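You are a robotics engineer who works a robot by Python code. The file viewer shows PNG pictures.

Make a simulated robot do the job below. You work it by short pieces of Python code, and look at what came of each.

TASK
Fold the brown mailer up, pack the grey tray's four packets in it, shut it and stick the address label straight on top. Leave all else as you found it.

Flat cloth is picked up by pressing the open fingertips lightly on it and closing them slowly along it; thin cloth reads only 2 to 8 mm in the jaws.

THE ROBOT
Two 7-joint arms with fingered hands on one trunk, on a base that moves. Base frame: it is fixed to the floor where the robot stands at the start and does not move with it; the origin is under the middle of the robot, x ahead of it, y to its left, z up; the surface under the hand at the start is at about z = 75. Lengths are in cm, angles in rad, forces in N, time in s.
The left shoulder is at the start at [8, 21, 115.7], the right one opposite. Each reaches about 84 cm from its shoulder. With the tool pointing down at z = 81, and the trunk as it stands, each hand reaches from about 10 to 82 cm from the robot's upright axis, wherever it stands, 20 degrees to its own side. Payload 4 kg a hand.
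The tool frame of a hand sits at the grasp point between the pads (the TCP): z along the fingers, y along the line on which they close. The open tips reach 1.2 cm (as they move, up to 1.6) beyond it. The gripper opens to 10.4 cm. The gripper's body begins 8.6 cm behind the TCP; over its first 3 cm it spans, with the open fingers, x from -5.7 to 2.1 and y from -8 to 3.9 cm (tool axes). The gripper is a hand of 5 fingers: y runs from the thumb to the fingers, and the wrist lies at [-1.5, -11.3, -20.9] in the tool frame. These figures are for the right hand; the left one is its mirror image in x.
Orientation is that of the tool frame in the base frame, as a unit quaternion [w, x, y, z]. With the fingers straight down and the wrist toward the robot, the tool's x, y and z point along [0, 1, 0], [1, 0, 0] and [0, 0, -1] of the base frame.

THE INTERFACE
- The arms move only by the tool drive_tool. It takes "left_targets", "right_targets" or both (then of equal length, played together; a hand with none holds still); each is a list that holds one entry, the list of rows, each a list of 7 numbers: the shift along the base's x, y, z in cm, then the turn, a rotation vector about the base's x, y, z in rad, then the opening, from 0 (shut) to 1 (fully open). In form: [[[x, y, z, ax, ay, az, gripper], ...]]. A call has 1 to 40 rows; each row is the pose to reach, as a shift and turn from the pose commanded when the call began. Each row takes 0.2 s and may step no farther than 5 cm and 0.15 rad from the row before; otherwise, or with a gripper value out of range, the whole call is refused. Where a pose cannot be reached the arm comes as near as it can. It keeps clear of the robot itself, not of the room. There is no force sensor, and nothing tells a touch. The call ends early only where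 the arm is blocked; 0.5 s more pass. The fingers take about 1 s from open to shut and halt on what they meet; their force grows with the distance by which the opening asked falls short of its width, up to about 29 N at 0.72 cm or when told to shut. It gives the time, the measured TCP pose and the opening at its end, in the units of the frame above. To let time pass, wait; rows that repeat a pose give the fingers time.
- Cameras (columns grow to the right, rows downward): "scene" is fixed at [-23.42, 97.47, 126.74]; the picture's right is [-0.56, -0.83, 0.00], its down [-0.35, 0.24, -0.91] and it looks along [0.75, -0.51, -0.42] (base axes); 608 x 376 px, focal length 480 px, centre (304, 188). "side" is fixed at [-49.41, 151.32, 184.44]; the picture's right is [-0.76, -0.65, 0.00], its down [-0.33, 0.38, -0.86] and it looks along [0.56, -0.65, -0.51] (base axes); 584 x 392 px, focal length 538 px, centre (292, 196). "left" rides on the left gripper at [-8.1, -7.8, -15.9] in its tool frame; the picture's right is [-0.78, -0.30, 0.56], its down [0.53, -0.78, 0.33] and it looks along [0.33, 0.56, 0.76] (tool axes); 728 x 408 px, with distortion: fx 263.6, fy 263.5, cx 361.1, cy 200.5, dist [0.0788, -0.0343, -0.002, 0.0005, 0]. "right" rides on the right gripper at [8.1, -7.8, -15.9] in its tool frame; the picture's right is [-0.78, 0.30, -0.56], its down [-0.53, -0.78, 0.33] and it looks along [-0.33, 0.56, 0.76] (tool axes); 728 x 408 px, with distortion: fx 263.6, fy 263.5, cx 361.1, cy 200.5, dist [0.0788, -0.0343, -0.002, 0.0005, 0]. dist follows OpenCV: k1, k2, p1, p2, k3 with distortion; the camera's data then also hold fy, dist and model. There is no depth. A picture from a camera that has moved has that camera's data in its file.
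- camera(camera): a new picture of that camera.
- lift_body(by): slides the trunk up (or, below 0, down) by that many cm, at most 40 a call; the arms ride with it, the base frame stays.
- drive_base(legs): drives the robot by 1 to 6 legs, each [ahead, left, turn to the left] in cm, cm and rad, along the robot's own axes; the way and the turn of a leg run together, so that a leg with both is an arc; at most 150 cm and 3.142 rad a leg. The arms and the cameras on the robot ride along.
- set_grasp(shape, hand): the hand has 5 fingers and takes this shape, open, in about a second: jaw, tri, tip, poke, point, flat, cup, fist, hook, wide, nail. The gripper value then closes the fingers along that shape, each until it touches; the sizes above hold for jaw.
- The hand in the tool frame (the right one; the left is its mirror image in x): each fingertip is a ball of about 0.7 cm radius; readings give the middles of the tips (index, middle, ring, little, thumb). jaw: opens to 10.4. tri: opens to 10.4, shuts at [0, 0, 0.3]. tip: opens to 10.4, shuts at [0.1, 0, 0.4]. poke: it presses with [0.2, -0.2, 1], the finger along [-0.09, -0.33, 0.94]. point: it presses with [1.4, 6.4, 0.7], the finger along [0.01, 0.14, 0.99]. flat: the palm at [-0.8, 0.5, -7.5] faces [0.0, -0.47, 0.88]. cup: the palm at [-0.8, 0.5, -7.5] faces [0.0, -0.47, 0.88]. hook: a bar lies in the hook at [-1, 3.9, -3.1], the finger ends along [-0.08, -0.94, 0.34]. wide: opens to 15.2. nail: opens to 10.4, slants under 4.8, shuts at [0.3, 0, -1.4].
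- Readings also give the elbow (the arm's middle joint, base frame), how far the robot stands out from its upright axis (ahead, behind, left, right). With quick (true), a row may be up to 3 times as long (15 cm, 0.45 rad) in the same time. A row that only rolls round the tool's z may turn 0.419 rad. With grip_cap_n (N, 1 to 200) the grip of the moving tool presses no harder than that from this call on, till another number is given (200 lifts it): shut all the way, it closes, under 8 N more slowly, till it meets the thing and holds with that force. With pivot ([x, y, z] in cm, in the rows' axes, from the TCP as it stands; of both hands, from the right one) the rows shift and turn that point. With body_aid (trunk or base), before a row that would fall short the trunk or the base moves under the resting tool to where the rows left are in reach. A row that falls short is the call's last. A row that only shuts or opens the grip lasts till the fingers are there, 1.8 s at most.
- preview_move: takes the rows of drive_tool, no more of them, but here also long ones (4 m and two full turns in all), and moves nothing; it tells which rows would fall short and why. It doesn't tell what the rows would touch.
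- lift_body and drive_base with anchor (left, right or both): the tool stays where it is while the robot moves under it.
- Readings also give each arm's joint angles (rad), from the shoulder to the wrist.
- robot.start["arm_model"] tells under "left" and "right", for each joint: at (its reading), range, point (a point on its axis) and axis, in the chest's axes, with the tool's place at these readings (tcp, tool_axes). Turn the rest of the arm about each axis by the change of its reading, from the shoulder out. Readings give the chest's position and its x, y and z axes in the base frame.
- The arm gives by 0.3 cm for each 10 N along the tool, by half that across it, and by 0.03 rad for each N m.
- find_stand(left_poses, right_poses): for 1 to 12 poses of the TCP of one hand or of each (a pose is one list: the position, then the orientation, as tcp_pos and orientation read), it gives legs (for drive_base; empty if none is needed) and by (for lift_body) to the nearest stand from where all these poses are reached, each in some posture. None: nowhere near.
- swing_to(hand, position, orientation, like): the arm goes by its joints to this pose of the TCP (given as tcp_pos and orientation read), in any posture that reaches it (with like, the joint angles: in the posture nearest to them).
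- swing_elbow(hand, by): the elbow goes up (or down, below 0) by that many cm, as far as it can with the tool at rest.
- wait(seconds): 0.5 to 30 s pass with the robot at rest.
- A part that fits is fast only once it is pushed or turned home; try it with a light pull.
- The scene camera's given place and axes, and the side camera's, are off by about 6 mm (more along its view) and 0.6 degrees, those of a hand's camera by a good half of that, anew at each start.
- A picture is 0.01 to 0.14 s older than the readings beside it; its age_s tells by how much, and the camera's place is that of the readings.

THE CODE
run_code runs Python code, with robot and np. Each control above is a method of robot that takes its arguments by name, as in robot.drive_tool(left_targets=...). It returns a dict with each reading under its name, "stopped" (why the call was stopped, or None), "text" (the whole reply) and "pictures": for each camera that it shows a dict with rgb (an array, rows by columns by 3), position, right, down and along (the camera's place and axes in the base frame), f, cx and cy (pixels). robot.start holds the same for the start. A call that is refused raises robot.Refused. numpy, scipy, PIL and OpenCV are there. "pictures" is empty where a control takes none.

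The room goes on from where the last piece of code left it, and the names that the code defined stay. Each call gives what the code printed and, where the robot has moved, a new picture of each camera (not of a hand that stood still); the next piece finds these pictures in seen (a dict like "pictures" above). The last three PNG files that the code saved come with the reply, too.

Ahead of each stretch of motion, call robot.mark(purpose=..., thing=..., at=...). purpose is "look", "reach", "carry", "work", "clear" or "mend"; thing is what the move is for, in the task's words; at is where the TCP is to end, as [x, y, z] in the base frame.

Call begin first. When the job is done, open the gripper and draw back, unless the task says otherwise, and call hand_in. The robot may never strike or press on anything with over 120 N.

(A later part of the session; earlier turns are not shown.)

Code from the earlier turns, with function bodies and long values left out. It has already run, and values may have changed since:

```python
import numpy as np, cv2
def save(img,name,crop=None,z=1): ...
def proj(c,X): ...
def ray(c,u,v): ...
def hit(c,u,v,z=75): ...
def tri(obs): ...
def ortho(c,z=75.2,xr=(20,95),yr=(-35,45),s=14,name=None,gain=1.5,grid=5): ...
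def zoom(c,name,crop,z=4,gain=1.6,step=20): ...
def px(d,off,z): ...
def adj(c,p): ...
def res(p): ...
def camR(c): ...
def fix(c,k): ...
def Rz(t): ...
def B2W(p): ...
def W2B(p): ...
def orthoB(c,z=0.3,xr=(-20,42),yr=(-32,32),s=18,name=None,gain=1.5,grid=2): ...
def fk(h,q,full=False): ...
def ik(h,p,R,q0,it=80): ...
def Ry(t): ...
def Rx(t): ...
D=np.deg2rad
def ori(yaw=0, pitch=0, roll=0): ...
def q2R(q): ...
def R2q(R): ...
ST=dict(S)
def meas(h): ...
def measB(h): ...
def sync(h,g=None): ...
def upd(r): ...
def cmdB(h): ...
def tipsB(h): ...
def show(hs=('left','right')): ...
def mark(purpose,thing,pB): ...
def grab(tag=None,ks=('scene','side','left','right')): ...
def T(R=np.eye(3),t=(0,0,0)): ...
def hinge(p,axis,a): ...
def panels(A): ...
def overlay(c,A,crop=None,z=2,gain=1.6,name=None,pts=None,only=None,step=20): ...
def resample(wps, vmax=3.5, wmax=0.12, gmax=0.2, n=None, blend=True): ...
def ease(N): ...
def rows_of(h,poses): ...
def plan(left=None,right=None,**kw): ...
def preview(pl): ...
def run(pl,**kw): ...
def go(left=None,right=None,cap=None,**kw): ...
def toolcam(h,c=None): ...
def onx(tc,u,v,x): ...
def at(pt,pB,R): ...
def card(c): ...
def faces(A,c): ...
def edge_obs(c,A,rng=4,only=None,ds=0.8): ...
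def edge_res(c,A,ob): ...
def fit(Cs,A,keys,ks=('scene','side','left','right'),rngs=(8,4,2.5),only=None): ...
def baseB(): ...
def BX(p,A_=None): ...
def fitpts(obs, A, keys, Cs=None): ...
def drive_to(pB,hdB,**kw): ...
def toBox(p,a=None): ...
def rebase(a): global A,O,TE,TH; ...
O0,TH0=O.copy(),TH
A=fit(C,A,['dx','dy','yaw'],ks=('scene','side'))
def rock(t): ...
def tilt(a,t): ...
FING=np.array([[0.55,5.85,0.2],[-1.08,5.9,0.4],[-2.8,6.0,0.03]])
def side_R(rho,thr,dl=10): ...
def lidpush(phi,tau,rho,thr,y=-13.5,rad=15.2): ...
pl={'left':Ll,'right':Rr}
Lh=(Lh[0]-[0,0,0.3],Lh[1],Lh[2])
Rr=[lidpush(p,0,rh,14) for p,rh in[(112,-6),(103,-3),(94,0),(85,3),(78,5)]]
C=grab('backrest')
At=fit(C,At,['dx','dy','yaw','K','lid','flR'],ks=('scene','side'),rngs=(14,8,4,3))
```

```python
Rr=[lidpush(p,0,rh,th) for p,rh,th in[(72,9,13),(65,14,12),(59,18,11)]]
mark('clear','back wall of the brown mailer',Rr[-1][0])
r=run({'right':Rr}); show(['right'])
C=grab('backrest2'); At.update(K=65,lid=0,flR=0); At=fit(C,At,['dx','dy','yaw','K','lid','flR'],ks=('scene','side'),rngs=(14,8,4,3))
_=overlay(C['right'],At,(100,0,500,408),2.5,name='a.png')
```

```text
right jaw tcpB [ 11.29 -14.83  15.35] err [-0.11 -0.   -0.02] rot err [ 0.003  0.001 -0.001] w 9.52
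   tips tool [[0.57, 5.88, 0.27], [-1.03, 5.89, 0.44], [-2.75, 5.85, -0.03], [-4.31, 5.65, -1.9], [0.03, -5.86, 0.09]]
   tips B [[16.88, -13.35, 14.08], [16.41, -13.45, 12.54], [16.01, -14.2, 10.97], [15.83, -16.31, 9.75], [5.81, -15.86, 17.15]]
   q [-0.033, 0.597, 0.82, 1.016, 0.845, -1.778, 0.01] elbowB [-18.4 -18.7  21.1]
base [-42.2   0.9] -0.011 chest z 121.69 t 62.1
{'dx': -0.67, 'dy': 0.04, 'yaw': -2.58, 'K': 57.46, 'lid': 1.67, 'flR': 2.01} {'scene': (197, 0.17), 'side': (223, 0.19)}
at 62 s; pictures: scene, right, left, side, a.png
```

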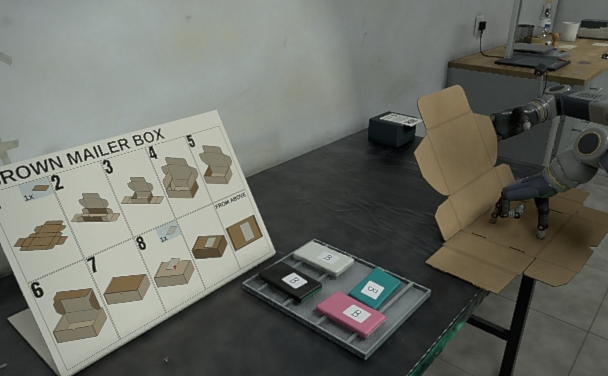

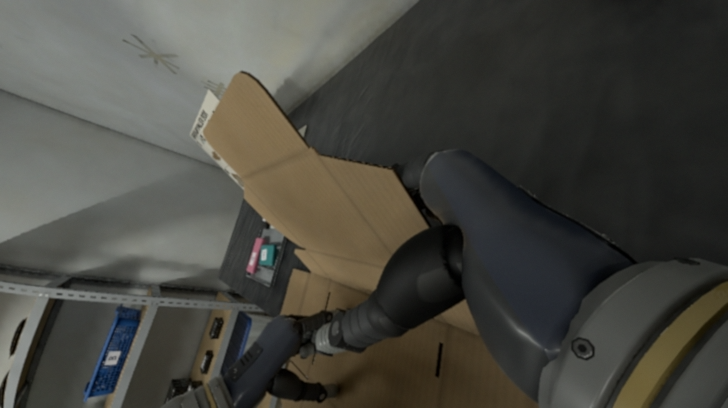

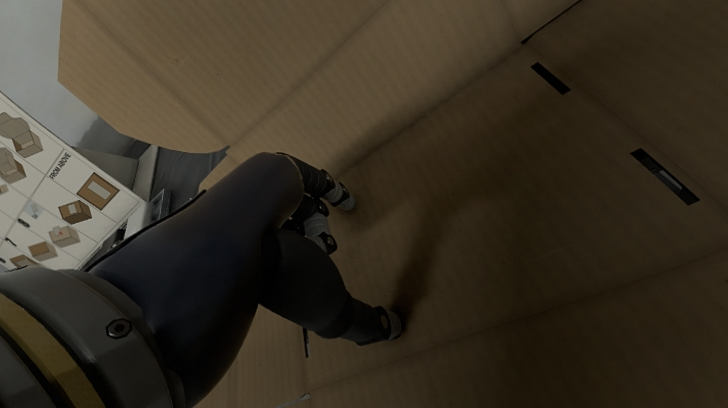

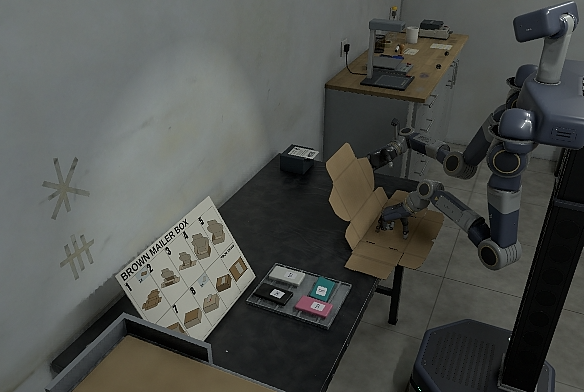

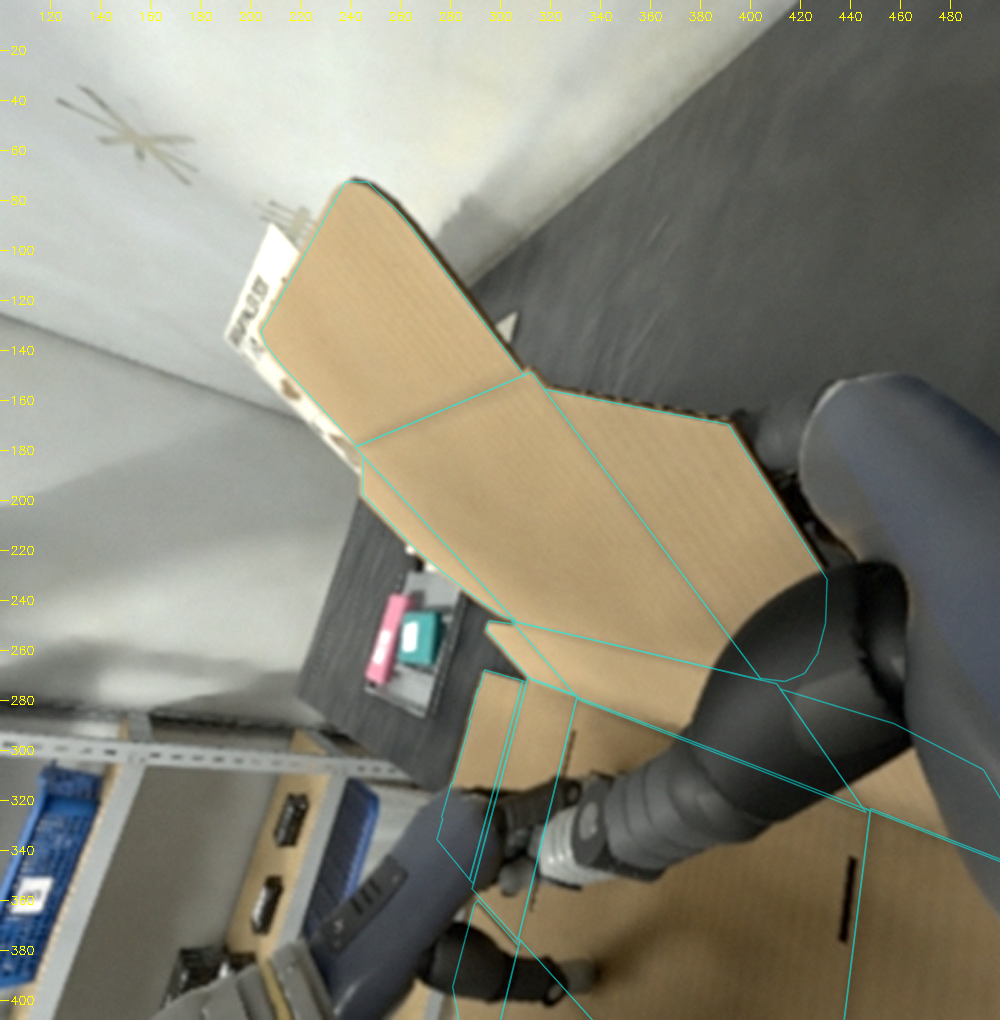

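```python
A=dict(At)
def hand_model(h,shape,g,tips=None):
    # spheres (name,centre in the tool frame of the right hand,radius)
    S_=[]
    def cap(n,a,b,r0,r1,k=4):
        for t in np.linspace(0,1,k): S_.append((n,np.array(a,float)*(1-t)+np.array(b,float)*t,r0*(1-t)+r1*t))
    half=0.7+5.2*g
    if tips is None:
        tips=[[0.6,half,0.3],[-1.1,half,0.4],[-2.8,half+.1,0],[-4.3,half-.2,-1.2-0.7*g],[0,-half,0.2]]
        if shape=='nail':
            tips[1:4]=[[-0.9,-0.45,-4.65],[-2.5,-0.65,-5.5],[-3.7,-0.8,-6.25]]; tips[0][0]=0
            if g<0.47: tips[0]=[0.1,half,-1.35]; tips[4]=[0.1,-half,-1.48]
    else:
        tips=np.array(tips,float)*([-1,1,1] if h=='left' else 1)
    tips=np.array(tips,float)
    mcp=np.array([[1.1,3.1,-7.6],[-0.9,3.1,-7.6],[-2.8,2.8,-7.8],[-4.6,2.1,-8.2]])
    for i,n in enumerate(('ix','md','rg','lt')):
        a,b=mcp[i],tips[i]; d=np.linalg.norm(b-a); L1,L2=(4.6,4.2) if i<3 else (3.9,3.7)
        if d<7.5: L2*=0.85
        u=(b-a)/d; w=np.array([0,u[2],-u[1]]); x=np.clip((d*d+L1*L1-L2*L2)/(2*d),-L1,L1); pip=a+u*x+w*np.sqrt(max(L1*L1-x*x,0))
        dip=(pip+b)/2+w*(0.25 if d>7.5 else 0.8)
        cap(n+'P',a,pip,1.0,0.85); cap(n+'M',pip,dip,0.85,0.8,3); S_.append((n+'M',(dip+b)/2,0.73)); S_.append((n+'T',b,0.7))
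    cm=np.array([0.6,-3.6,-9.6]); b=tips[4]
    ip=b+([0,-2.1,-1.1] if (shape=='nail' and g<0.47) else np.array([0,0.8*g-0.7*(1-g),-2.0]))
    mp=(cm+ip)/2+[0,-0.5,0.3]
    cap('thB',cm,mp,1.6,1.2); cap('thP',mp,ip,1.1,0.9); S_.append(('thM',(ip+b)/2,0.78)); S_.append(('thT',b,0.7))
    for x in(0.8,-0.9,-2.6,-4.3): cap('palm',(x,2.2,-8.2),(x*0.8-0.3,-3.6,-11.3),1.35,1.7,5)
    cap('wrist',(-1.5,-5.9,-13.7),(-1.5,-8.5,-17.2),3.6,3.6,2); S_.append(('wrist',np.array([-1.5,-11.3,-20.9]),5.2)); S_.append(('cam',np.array([8.5,-8.4,-16.7]),2.3))
    m=np.array([-1,1,1]) if h=='left' else np.ones(3)
    return [s[0] for s in S_],np.array([s[1] for s in S_])*m,np.array([s[2] for s in S_])
def polydist(P2,q):
    a=P2; b=np.roll(P2,-1,0); d=b-a
    t=np.clip(((q[:,None]-a)*d).sum(-1)/(d*d).sum(-1),0,1); e=np.linalg.norm(q[:,None]-a-t[...,None]*d,axis=-1).min(1)
    c=((a[:,1]>q[:,None,1])!=(b[:,1]>q[:,None,1]))&(q[:,None,0]<d[:,0]*(q[:,None,1]-a[:,1])/np.where(d[:,1]==0,1e-9,d[:,1])+a[:,0])
    return np.where(c.sum(1)%2==1,0,e)
TEDGE=B2W([-3.65,0,0]); TN=Rz(TH0+D(3.6))[:,0]
def clear(h,pose,a,shape=None,lim=0.8,tips=None,other=None,ret=False):
    p,R,g=pose; nm,c,r=hand_model(h,shape or ST[h+'_shape'],g,tips); X=p+c@R.T; out={}
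    def put(pn,d):
        for n_,v in zip(nm,d):
            if v<lim: out[(n_,pn)]=min(out.get((n_,pn),9),v)
    for pn,(pp,M) in panels(a).items():
        Mi=np.linalg.inv(M); q=X@Mi[:3,:3].T+Mi[:3,3]; P2=(pp@Mi[:3,:3].T+Mi[:3,3])[:,:2]
        put(pn,np.hypot(polydist(P2,q[:,:2]),np.maximum(np.abs(q[:,2]-0.15)-0.15,0))-r)
    e=np.maximum(-(B2W(X)-TEDGE)@TN,0); put('table',np.where(e>0,np.hypot(e,np.maximum(X[:,2],0)),X[:,2])-r)
    if other is not None:
        h2='left' if h=='right' else 'right'; n2,c2,r2=hand_model(h2,other[1],other[0][2]); X2=other[0][0]+c2@other[0][1].T
        d=np.linalg.norm(X[:,None]-X2[None],axis=-1)-r[:,None]-r2[None]; 
        i,j=np.unravel_index(d.argmin(),d.shape)
        if d[i,j]<3: out[(nm[i],'other:'+n2[j])]=d[i,j]
    if ret: return out
    return ' '.join(f"{k[0]}-{k[1]}:{v:.1f}" for k,v in sorted(out.items(),key=lambda kv:kv[1])[:7])
def inB(pose,a=None):
    a=A if a is None else a; return (BX(pose[0],a),Rz(D(a.get('yaw',0)))@pose[1],pose[2])
def lp(phi,rho,thr,y,rad,dl=0):
    c=np.array([7.7,0,0.15]); u=np.array([np.cos(D(phi)),0,np.sin(D(phi))]); n=np.array([-u[2],0,u[0]])
    R=side_R(rho,thr,dl); f=FING@R.T; lead=(f@n).max()-f[1]@n
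    m=c+u*rad-n*(0.85+lead); m[1]=y
    return inB((m-f[1],R,1.0))
SW=[(48,28,10,-13.4,15.2,10),(38,36,9,-13.4,15.2,10)]
SW2=[(48,28,10,-13.4,15.3,10),(58,21,12,-13.2,15.5,9),(68,14,16,-13,15.6,8),(78,8,21,-12.7,15.6,7),(88,2,27,-12.3,15.4,6),(97,-4,33,-11.8,15,5),(105,-10,39,-11.3,14.4,4),(112,-16,45,-10.8,13.6,3),(119,-22,51,-10.3,12.8,2),(126,-28,57,-10,12,1),(133,-35,63,-9.7,11.2,0),(140,-42,68,-9.5,10.5,0),(146,-49,73,-9.5,10,0),(152,-55,78,-9.5,9.6,0),(157,-61,83,-9.5,9.3,0),(162,-67,88,-9.5,9.1,0),(166,-72,93,-9.5,9,0),(170,-77,97,-9.5,9,0)]
Lside=inB((np.array([1.5,23.3,0.65]),ori(0,0),0.84))
for s in SW2:
    ps=lp(*s); print(s[0],np.round(ps[0],1),clear('right',ps,dict(A,K=s[0],lid=0,flR=0),other=(Lside,'nail')),'| L',clear('left',Lside,dict(A,K=s[0],lid=0,flR=0),lim=1.5)[-60:])
r=preview({'right':[lp(*s) for s in SW+SW2]})
```

```text
48 [ 13.  -15.2  14.4] ixP-flR:-0.2 ixT-flR:0.0 ixM-flR:0.2 mdP-flR:0.3 mdT-flR:0.5 mdM-flR:0.6 | L able:-0.3 thT-table:-0.2 thM-IL:0.4 ixM-IL:0.4 thM-table:0.7
58 [ 10.7 -15.1  15.8] ixP-flR:-0.1 ixT-flR:0.0 ixM-flR:0.3 mdP-flR:0.3 mdT-flR:0.4 mdM-flR:0.6 | L able:-0.3 thT-table:-0.2 thM-IL:0.4 ixM-IL:0.4 thM-table:0.7
68 [  8.1 -15.2  16.6] ixT-flR:0.0 ixP-flR:0.2 mdT-flR:0.3 ixM-flR:0.3 mdP-flR:0.5 mdM-flR:0.6 rgT-flR:0.8 | L able:-0.3 thT-table:-0.2 thM-IL:0.4 ixM-IL:0.4 thM-table:0.7
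78 [  5.4 -15.3  17.1] ixT-flR:0.0 mdT-flR:0.2 ixM-flR:0.4 mdM-flR:0.6 rgT-flR:0.6 ixP-flR:0.7 | L able:-0.3 thT-table:-0.2 thM-IL:0.4 ixM-IL:0.4 thM-table:0.7
88 [  2.7 -15.4  16.8] ixT-flR:-0.0 mdT-flR:0.0 rgT-flR:0.4 ixM-flR:0.5 mdM-flR:0.5 ixT-lid:0.6 mdT-lid:0.7 | L able:-0.3 thT-table:-0.2 thM-IL:0.4 ixM-IL:0.4 thM-table:0.7
97 [  0.5 -15.3  15.9] mdT-flR:-0.0 ixT-flR:0.1 mdT-lid:0.3 rgT-flR:0.3 ixT-lid:0.3 mdM-flR:0.6 ixM-flR:0.7 | L able:-0.3 thT-table:-0.2 thM-IL:0.4 ixM-IL:0.4 thM-table:0.7
105 [ -1.1 -15.2  14.6] mdT-flR:-0.0 mdT-lid:0.0 ixT-flR:0.1 ixT-lid:0.2 rgT-flR:0.3 rgT-lid:0.4 mdM-flR:0.7 | L able:-0.3 thT-table:-0.2 thM-IL:0.4 ixM-IL:0.4 thM-table:0.7
112 [ -2.  -15.1  13.1] mdT-lid:-0.0 mdT-flR:0.1 ixT-lid:0.2 ixT-flR:0.2 rgT-lid:0.2 rgT-flR:0.2 mdM-flR:0.8 | L able:-0.3 thT-table:-0.2 thM-IL:0.4 ixM-IL:0.4 thM-table:0.7
119 [ -2.7 -15.   11.5] mdT-lid:-0.0 rgT-lid:0.2 ixT-lid:0.2 mdT-flR:0.4 rgT-flR:0.4 ixT-flR:0.5 | L able:-0.3 thT-table:-0.2 thM-IL:0.4 ixM-IL:0.4 thM-table:0.7
126 [ -3.1 -15.   10. ] mdT-lid:-0.0 rgT-lid:0.2 ixT-lid:0.3 rgT-flR:0.6 mdT-flR:0.6 ixT-flR:0.8 | L table:-0.3 thT-table:-0.2 cam-flL:-0.1 thM-IL:0.4 ixM-IL:0.4
133 [ -3.2 -15.    8.5] mdT-lid:-0.0 rgT-lid:0.2 ixT-lid:0.3 | L flL:-0.5 ixT-table:-0.3 thT-table:-0.2 thM-IL:0.4 ixM-IL:0.4
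140 [ -3.2 -15.    7.1] mdT-lid:-0.0 rgT-lid:0.2 ixT-lid:0.3 rgT-K:0.4 | L able:-0.3 thT-table:-0.2 thM-IL:0.4 ixM-IL:0.4 thM-table:0.7
146 [ -3.2 -15.1   6.1] mdT-lid:-0.0 rgT-lid:0.2 rgT-K:0.2 ixT-lid:0.3 | L able:-0.3 thT-table:-0.2 thM-IL:0.4 ixM-IL:0.4 thM-table:0.7
152 [ -3.1 -15.2   5.3] mdT-lid:-0.0 rgT-K:0.2 rgT-lid:0.2 ixT-lid:0.3 | L able:-0.3 thT-table:-0.2 thM-IL:0.4 ixM-IL:0.4 thM-table:0.7
157 [ -3.  -15.3   4.8] mdT-lid:-0.0 rgT-K:0.2 ixT-lid:0.3 rgT-lid:0.3 mdT-K:0.8 | L able:-0.3 thT-table:-0.2 thM-IL:0.4 ixM-IL:0.4 thM-table:0.7
162 [ -3.  -15.3   4.4] mdT-lid:-0.0 ixT-lid:0.2 rgT-K:0.3 rgT-lid:0.5 mdT-K:0.6 | L able:-0.3 thT-table:-0.2 thM-IL:0.4 ixM-IL:0.4 thM-table:0.7
166 [ -3.  -15.2   4.2] mdT-lid:-0.0 ixT-lid:0.2 rgT-K:0.3 mdT-K:0.5 rgT-lid:0.5 | L able:-0.3 thT-table:-0.2 thM-IL:0.4 ixM-IL:0.4 thM-table:0.7
170 [ -3.2 -15.2   3.9] mdT-lid:-0.0 ixT-lid:0.2 rgT-K:0.3 mdT-K:0.5 rgT-lid:0.5 | L able:-0.3 thT-table:-0.2 thM-IL:0.4 ixM-IL:0.4 thM-table:0.7
every row is in reach
right fingertips at the last pose, as now bent (base frame): [[27.8, -4.4, 78.0], [29.3, -3.9, 77.5], [31.0, -3.5, 77.6], [32.9, -3.1, 79.1], [31.4, -15.5, 79.5]]
at 64 s; pictures: scene, side
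```

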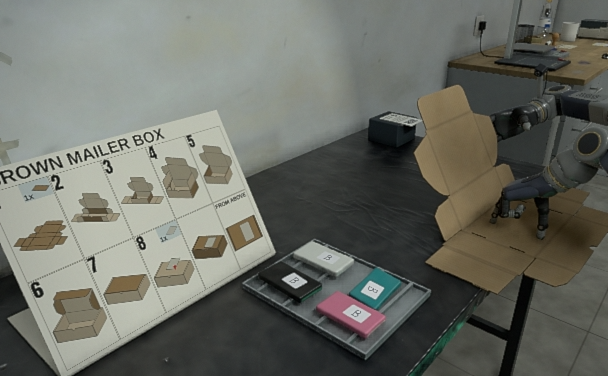

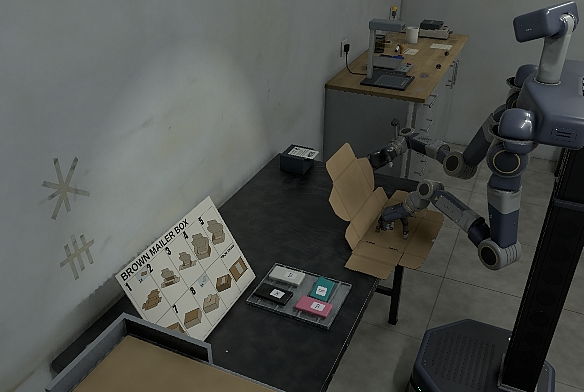

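```python
Rr=[lp(50,26,10,-13.4,15.2,10),lp(43,32,9,-13.4,15.2,10),lp(37,37,9,-13.4,15.2,10)]
mark('clear','back wall of the brown mailer',Rr[-1][0])
r=run({'right':Rr}); show(['right'])
C=grab('backrest3'); A.update(K=45,lid=0,flR=0); A=fit(C,A,['dx','dy','yaw','K','lid','flR'],ks=('scene','side'),rngs=(14,8,4,3))
print(clear('right',(*measB('right'),1.0),A,lim=3))
```

```text
Traceback (most recent call last):
  File "code40", line 4, in <module>
    r=run({'right':Rr}); show(['right'])
  File "code10", line 89, in run
    r=upd(robot.drive_tool(**{h+'_targets':[rows_of(h,ps[i:i+40])] for h,ps in pl.items()},**kw))
          ~~~~~~~~~~~~~~~~^^^^^^^^^^^^^^^^^^^^^^^^^^^^^^^^^^^^^^^^^^^^^^^^^^^^^^^^^^^^^^^^^^^^^^
Refused: row 1 steps farther than a row can; nothing moved
at 64 s; pictures: scene, side
```

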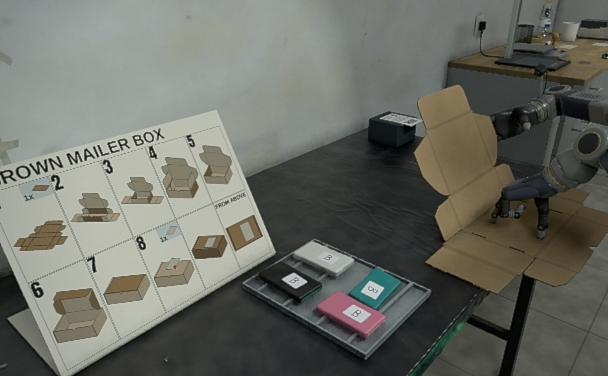

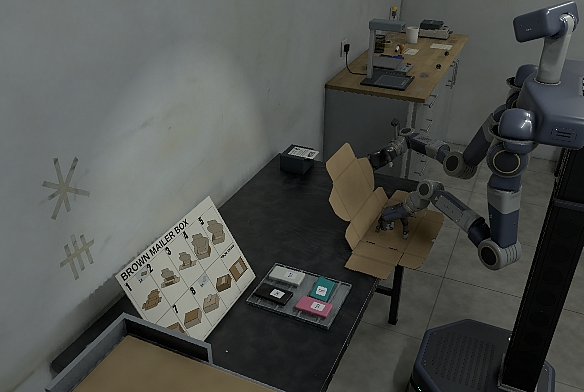

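```python
r=go(right=Rr); show(['right'])
C=grab('backrest3'); A.update(K=45,lid=0,flR=0); A=fit(C,A,['dx','dy','yaw','K','lid','flR'],ks=('scene','side'),rngs=(14,8,4,3))
print(clear('right',(*measB('right'),1.0),A,lim=3))
```

```text
right jaw tcpB [ 15.23 -15.31  12.44] err [-0.15 -0.09 -0.16] rot err [ 0.002  0.001 -0.002] w 9.7
   tips tool [[0.59, 5.81, 0.27], [-1.03, 5.89, 0.44], [-2.75, 5.85, -0.03], [-4.31, 5.65, -1.9], [0.03, -5.86, 0.09]]
   tips B [[20.14, -14.26, 9.44], [19.23, -14.31, 8.09], [18.29, -15.03, 6.75], [17.56, -17.11, 5.7], [10.57, -15.92, 15.95]]
   q [0.052, 0.717, 0.759, 0.787, 0.651, -1.682, 0.246] elbowB [-15.4 -20.1  23.2]
base [-42.2   0.9] -0.011 chest z 121.69 t 67.5
{'dx': -0.67, 'dy': 0.05, 'yaw': -2.58, 'K': 43.71, 'lid': 0.15, 'flR': 1.26} {'scene': (200, 0.12), 'side': (216, 0.18)}
ixP-flR:1.7 mdP-flR:2.0 ixT-flR:2.1 ixM-flR:2.3 mdT-flR:2.4 mdM-flR:2.6 rgP-flR:2.6
at 68 s; pictures: scene, right, side
```

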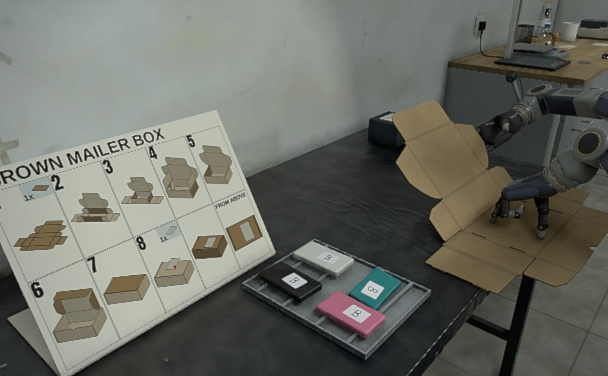

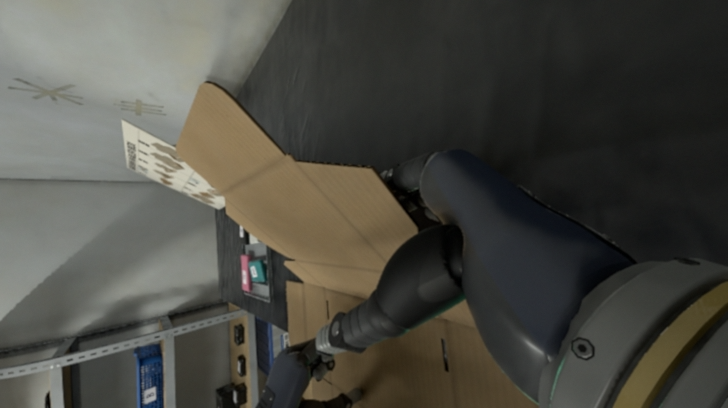

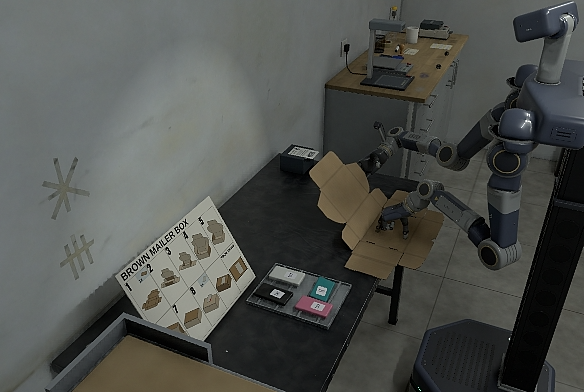

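```python
Lside=inB((np.array([1.4,24.8,0.6]),ori(-30,0),0.84))
mark('reach','left side panel of the brown mailer',Lside[0])
p0,R0,g0=cmdB('left')
pl=plan(left=[(p0+[-0.3,1.0,2.6],R0,g0),(Lside[0]+[0,-0.5,2.4],Lside[1],0.84),(Lside[0]+[0,0,0.9],Lside[1],0.84)])
pl['left'].append(Lside)
r=run(pl); show(['left'])
for phi in(120,130,140,150,170): print(phi,clear('left',Lside,dict(A,K=phi),lim=2.5).replace('table','tb'), [ (k,round(v,1)) for k,v in clear('left',Lside,dict(A,K=phi),lim=3,ret=True).items() if k[1] in('flL','eKL')])
mark('work','back wall of the brown mailer',lp(*SW2[9])[0])
r=go(right=[lp(*s) for s in SW2[:10]],vmax=2.6,wmax=0.13); show()
C=grab('back126'); A.update(K=122,lid=6,flR=0); A=fit(C,A,['dx','dy','yaw','K','lid','flR'],ks=('scene','side'),rngs=(14,8,4,3))
_=overlay(C['scene'],A,(380,60,608,310),4,name='a.png')
```

```text
left nail tcpB [ 1.83 24.72  1.27] err [-0.01 -0.04  0.67] rot err [ 0.    -0.006 -0.002] w 8.98
   tips tool [[-0.04, 5.1, 0.42], [0.94, -0.41, -4.76], [2.44, -0.72, -5.45], [3.65, -0.81, -6.13], [-0.02, -5.33, 0.31]]
   tips B [[6.11, 21.93, 0.88], [1.97, 25.73, 6.03], [2.51, 27.16, 6.72], [3.09, 28.22, 7.41], [-2.66, 27.58, 0.93]]
   q [0.34, 0.035, 0.051, 1.651, 0.532, -1.307, -0.993] elbowB [-34.5  21.1  16.7]
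base [-42.2   0.9] -0.011 chest z 121.71 t 70.0
120 ixT-IL:-0.7 thT-IL:-0.6 ixT-tb:-0.4 thT-tb:-0.3 thM-IL:0.3 ixM-IL:0.3 thM-tb:0.6 [(('ixP', 'eKL'), np.float64(1.7)), (('ixM', 'eKL'), np.float64(1.7)), (('ixT', 'eKL'), np.float64(2.8))]
130 ixT-IL:-0.7 thT-IL:-0.6 ixT-tb:-0.4 thT-tb:-0.3 thM-IL:0.3 ixM-IL:0.3 thM-tb:0.6 [(('ixP', 'eKL'), np.float64(2.0)), (('ixM', 'eKL'), np.float64(1.9)), (('ixT', 'eKL'), np.float64(2.7))]
140 ixT-IL:-0.7 thT-IL:-0.6 ixT-tb:-0.4 thT-tb:-0.3 thM-IL:0.3 ixM-IL:0.3 thM-tb:0.6 [(('ixP', 'eKL'), np.float64(2.4)), (('ixM', 'eKL'), np.float64(2.0)), (('ixT', 'eKL'), np.float64(2.7))]
150 ixT-IL:-0.7 thT-IL:-0.6 ixT-tb:-0.4 thT-tb:-0.3 thM-IL:0.3 ixM-IL:0.3 thM-tb:0.6 [(('ixP', 'eKL'), np.float64(2.8)), (('ixM', 'eKL'), np.float64(2.1)), (('ixT', 'eKL'), np.float64(2.6))]
170 ixT-IL:-0.7 thT-IL:-0.6 ixT-tb:-0.4 thT-tb:-0.3 thM-IL:0.3 ixM-IL:0.3 thM-tb:0.6 [(('ixM', 'eKL'), np.float64(2.3)), (('ixT', 'eKL'), np.float64(2.5))]
left nail tcpB [ 1.8  24.74  1.26] err [-0.05 -0.02  0.66] rot err [ 0.001 -0.004 -0.002] w 8.75
   tips tool [[-0.04, 5.1, 0.42], [0.94, -0.41, -4.76], [2.44, -0.72, -5.45], [3.65, -0.81, -6.13], [-0.03, -5.16, 0.35]]
   tips B [[6.07, 21.95, 0.85], [1.94, 25.74, 6.02], [2.49, 27.17, 6.72], [3.07, 28.24, 7.4], [-2.56, 27.5, 0.9]]
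   q [0.34, 0.037, 0.051, 1.653, 0.531, -1.314, -0.993] elbowB [-34.6  21.1  16.5]
right jaw tcpB [ -3.19 -15.02   9.96] err [-0.11 -0.01  0.  ] rot err [ 0.003  0.004 -0.002] w 9.65
   tips tool [[0.59, 5.81, 0.27], [-1.1, 5.83, 0.23], [-2.66, 5.88, 0.01], [-4.31, 5.65, -1.9], [0.03, -5.86, 0.09]]
   tips B [[-0.64, -10.11, 11.86], [0.2, -10.17, 10.4], [1.13, -10.3, 9.13], [3.15, -11.64, 8.39], [-6.32, -19.74, 8.45]]
   q [0.565, 0.572, -0.436, 0.763, 1.477, -2.014, -0.869] elbowB [-22.2 -29.1  20.5]
base [-42.2   0.9] -0.011 chest z 121.69 t 72.9
{'dx': -0.73, 'dy': 0.09, 'yaw': -2.74, 'K': 124.9, 'lid': 3.06, 'flR': 1.02} {'scene': (127, 0.27), 'side': (191, 0.22)}
at 73 s; pictures: scene, right, left, side, a.png
```

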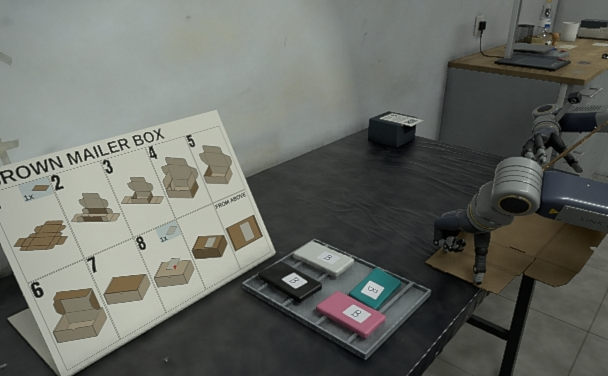

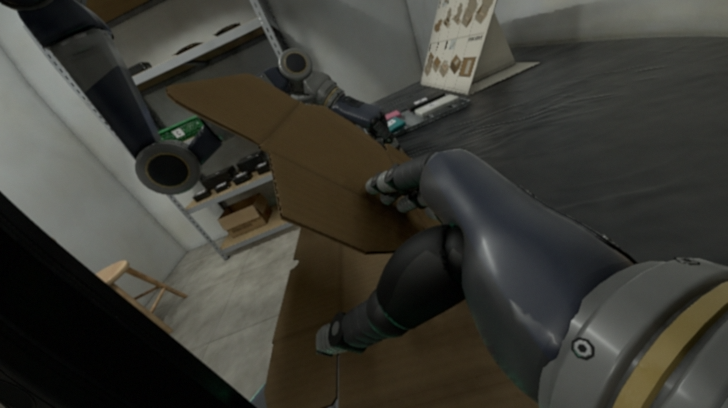

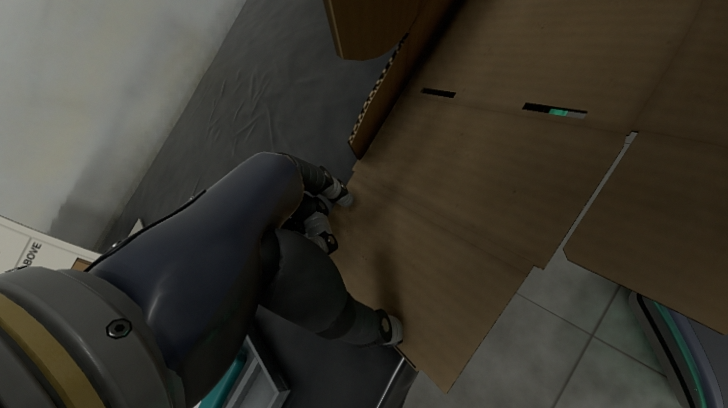

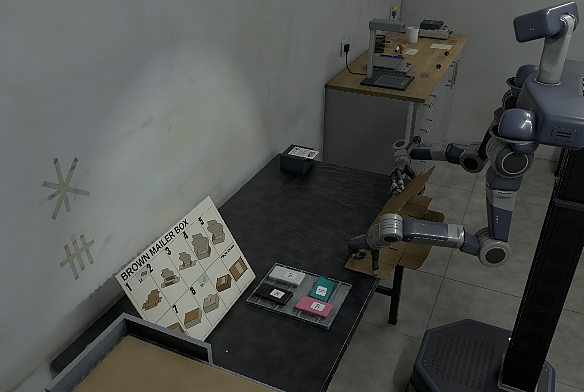

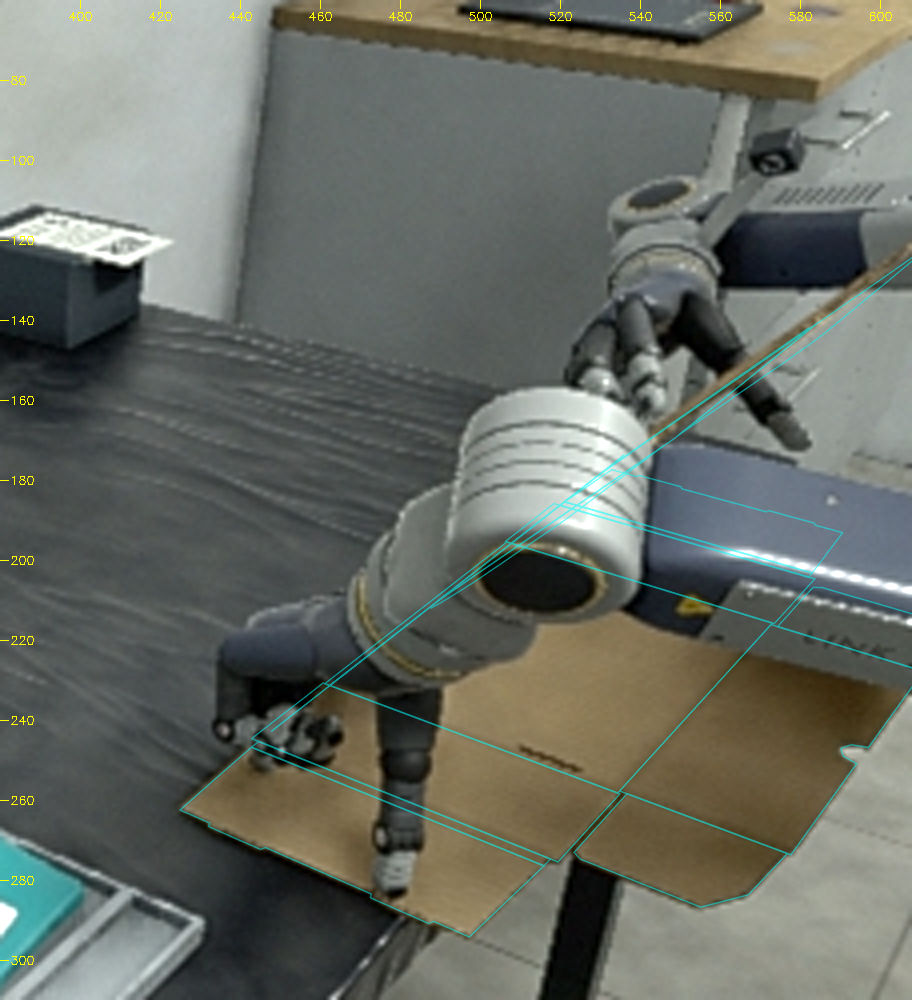

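```python
mark('work','back wall of the brown mailer',lp(*SW2[-1])[0])
r=go(right=[lp(*s) for s in SW2[10:14]],vmax=2.6,wmax=0.13); show(['right'])
e=measB('right')[0]-cmdB('right')[0]
if np.linalg.norm(e)<0.45:
    r=go(right=[lp(*s) for s in SW2[14:]],vmax=2.6,wmax=0.13); show(['right'])
C=grab('back170'); A.update(K=168,lid=1,flR=0); A=fit(C,A,['dx','dy','yaw','K','lid'],ks=('scene','side','left'),rngs=(14,8,4,3))
_=overlay(C['left'],A,(300,0,728,408),2.5,name='a.png',gain=2.2)
```

```text
right jaw tcpB [ -3.04 -15.28   6.11] err [ 0.16 -0.12  0.77] rot err [ 0.039 -0.013  0.001] w 9.7
   tips tool [[0.59, 5.81, 0.27], [-0.68, 6.24, 0.2], [-2.62, 6.07, 0.02], [-4.31, 5.65, -1.9], [0.03, -6.03, 0.19]]
   tips B [[-2.73, -9.6, 7.45], [-1.58, -9.22, 6.88], [0.1, -9.46, 5.89], [2.46, -10.4, 6.39], [-4.14, -21.04, 4.71]]
   q [0.565, 0.565, -0.572, 0.983, 1.237, -1.941, -1.21] elbowB [-22.3 -29.   20.2]
base [-42.2   0.9] -0.011 chest z 121.79 t 74.8
{'dx': -0.73, 'dy': -0.11, 'yaw': -2.99, 'K': -42.56, 'lid': 110.66} {'scene': (65, 0.48), 'side': (73, 0.48), 'left': (40, 0.54)}
at 75 s; pictures: scene, right, side, a.png
```

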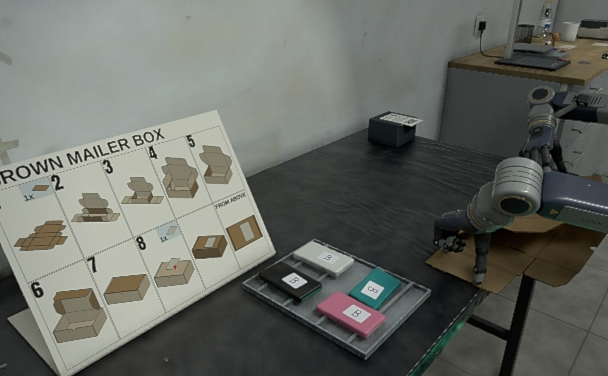

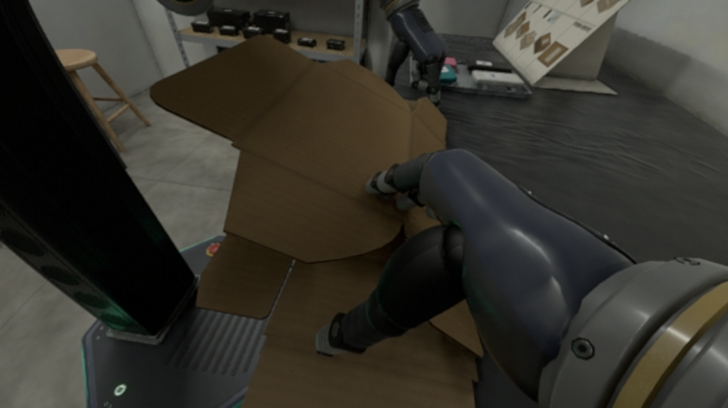

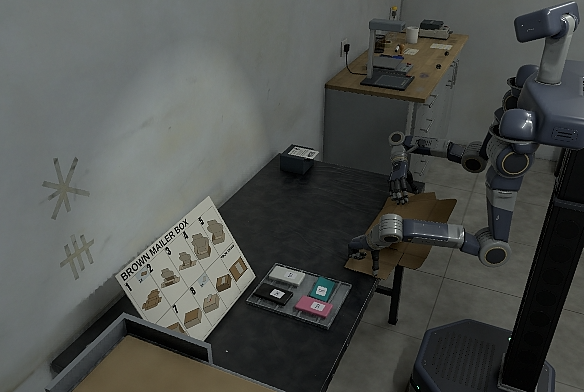

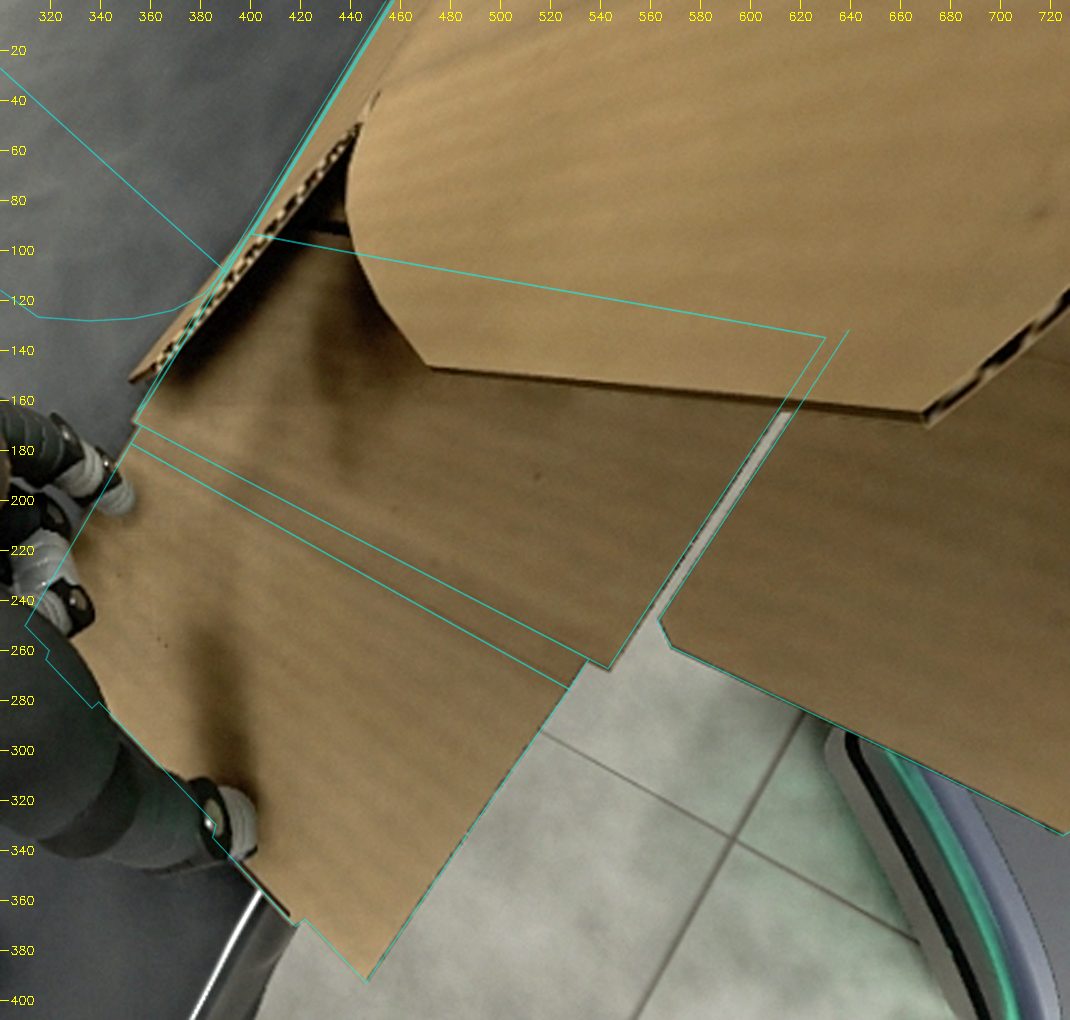

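```python
A.update(dx=-0.73,dy=0.05,yaw=-2.8,K=136,lid=20,flR=0)
A=fitpts([('left',470.5,146.7,'flL',(22.1,18,0)),('left',669,164.5,'flL',(27.5,18,0)),('right',151,92,'tuck',(37.2,-10.1,0)),('right',224,231,'flR',(27.5,-18,0)),('right',308,262,'flR',(22.1,-18,0)),('right',233,141,'lid',(30.55,-10.6,0)),('left',446,48,'K',(15.6,11.9,0))],A,['K','lid','flL','flR','tuck'])
overlay(C['left'],A,(300,0,728,408),2.5,name='a.png',gain=2.2)
_=overlay(C['right'],A,(130,20,500,408),2.5,name='b.png',gain=2.2)
```

```text
{'K': 142.33, 'lid': 17.93, 'flL': -5.49, 'flR': 3.29, 'tuck': -3.06} [-7.3, -0.8, -0.2, 3.6, -3.3, 0.2, -3.7, -1.5, -3.1, -0.0, 2.0, -0.2, -3.2, 7.0]
at 75 s; pictures: a.png, b.png
```

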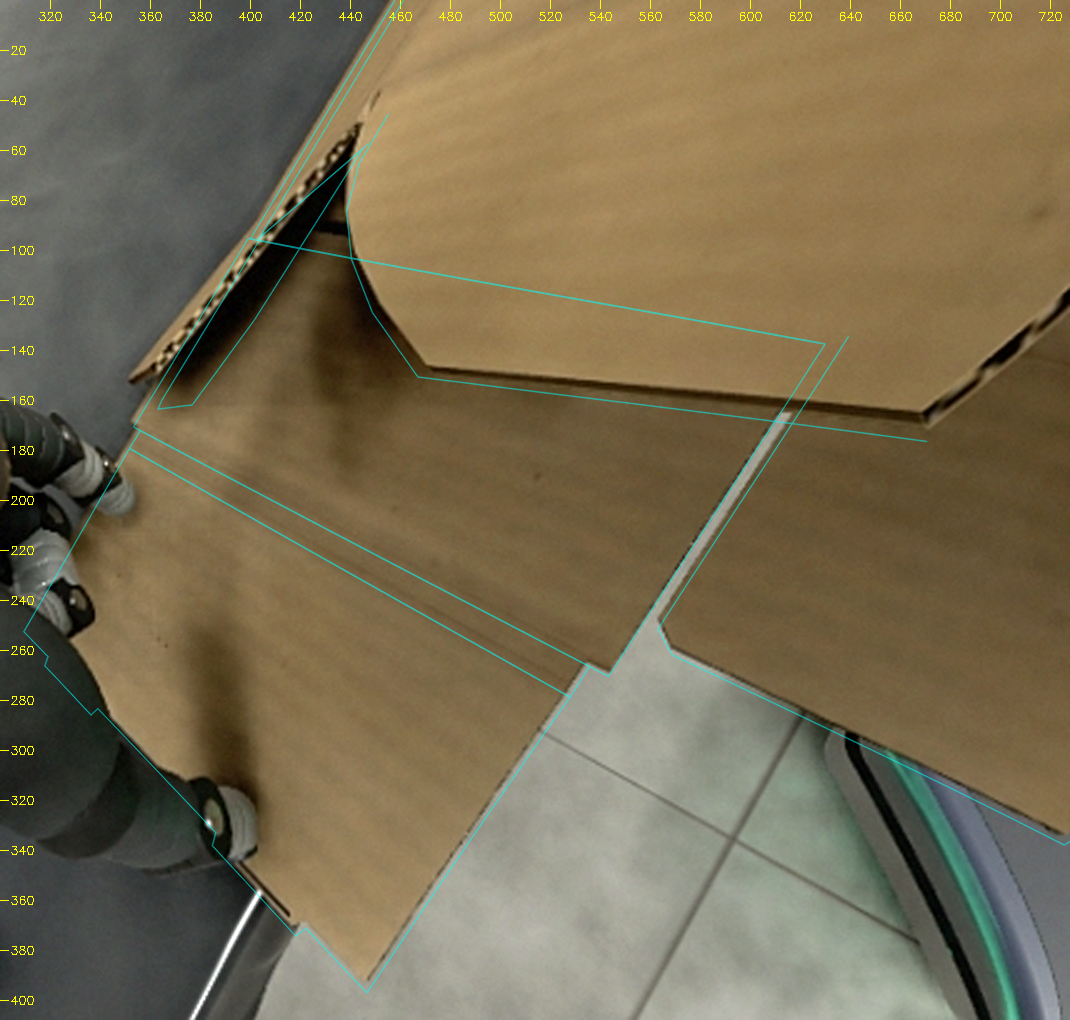

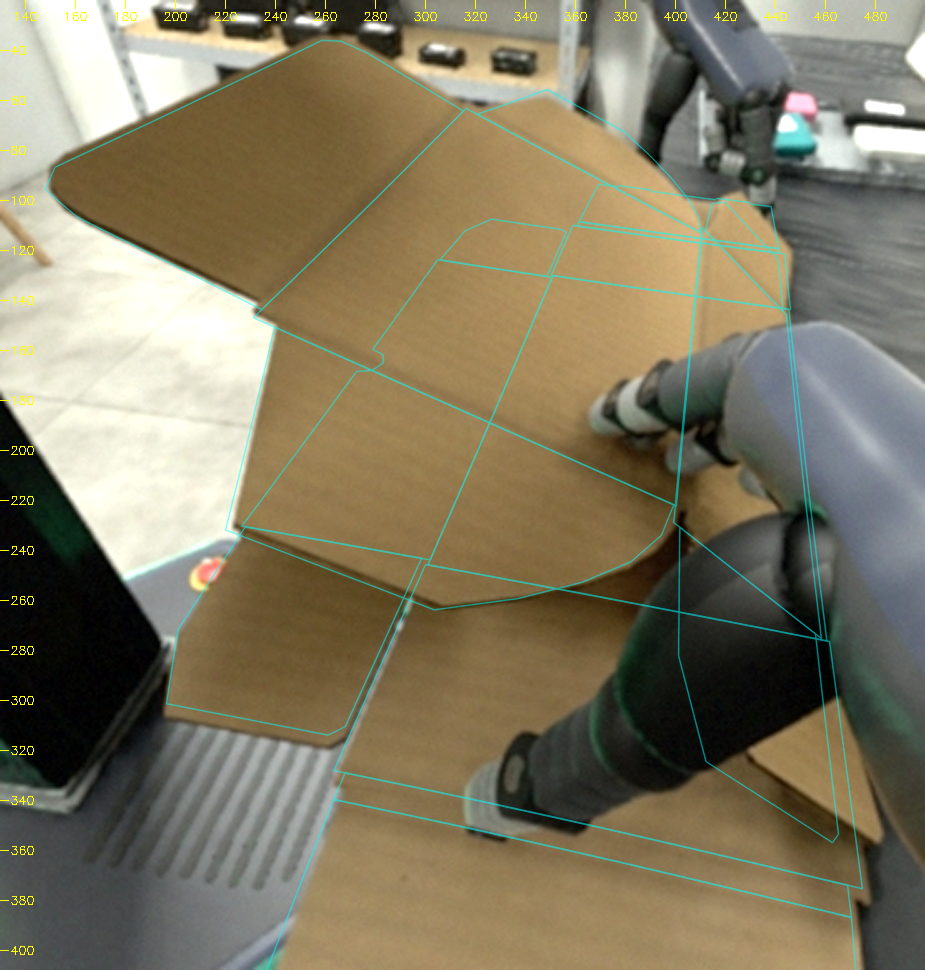

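```python
mark('clear','back wall of the brown mailer',lp(*SW2[2])[0])
r=go(right=[lp(*s) for s in SW2[12:1:-1]],vmax=3,wmax=0.135); show(['right'])
ZH=0.3
C=grab('backrest4'); A.update(K=72,lid=4,flL=0,flR=1,tuck=0); A=fit(C,A,['dx','dy','yaw','K','lid','flR'],ks=('scene','side'),rngs=(20,12,6,3))
print(clear('right',(*measB('right'),1.0),A,lim=3))
overlay(C['scene'],A,(380,60,608,310),4,name='a.png')
_=overlay(C['left'],A,(200,0,728,408),2.5,name='b.png',gain=2.2)
```

```text
right jaw tcpB [  7.92 -15.12  16.59] err [-0.04  0.13 -0.05] rot err [0.002 0.005 0.003] w 9.62
   tips tool [[0.59, 5.81, 0.27], [-1.05, 5.91, 0.44], [-2.83, 5.99, -0.05], [-4.31, 5.65, -1.9], [0.05, -5.85, 0.11]]
   tips B [[13.46, -13.44, 15.77], [13.16, -13.45, 14.14], [12.98, -14.12, 12.43], [12.81, -16.17, 11.2], [2.38, -16.37, 18.02]]
   q [0.625, 0.421, -0.278, 1.122, 1.487, -1.564, 0.11] elbowB [-25.7 -27.2  18.5]
base [-42.2   0.9] -0.011 chest z 121.7 t 78.2
{'dx': -0.75, 'dy': 0.1, 'yaw': -2.75, 'K': 67.75, 'lid': 4.28, 'flR': 1.84} {'scene': (161, 0.19), 'side': (210, 0.17)}
ixT-flR:0.6 mdT-flR:0.7 ixM-flR:0.9 ixP-flR:1.0 mdM-flR:1.1 rgT-flR:1.1 mdP-flR:1.1
at 78 s; pictures: scene, right, left, side, a.png, b.png
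```

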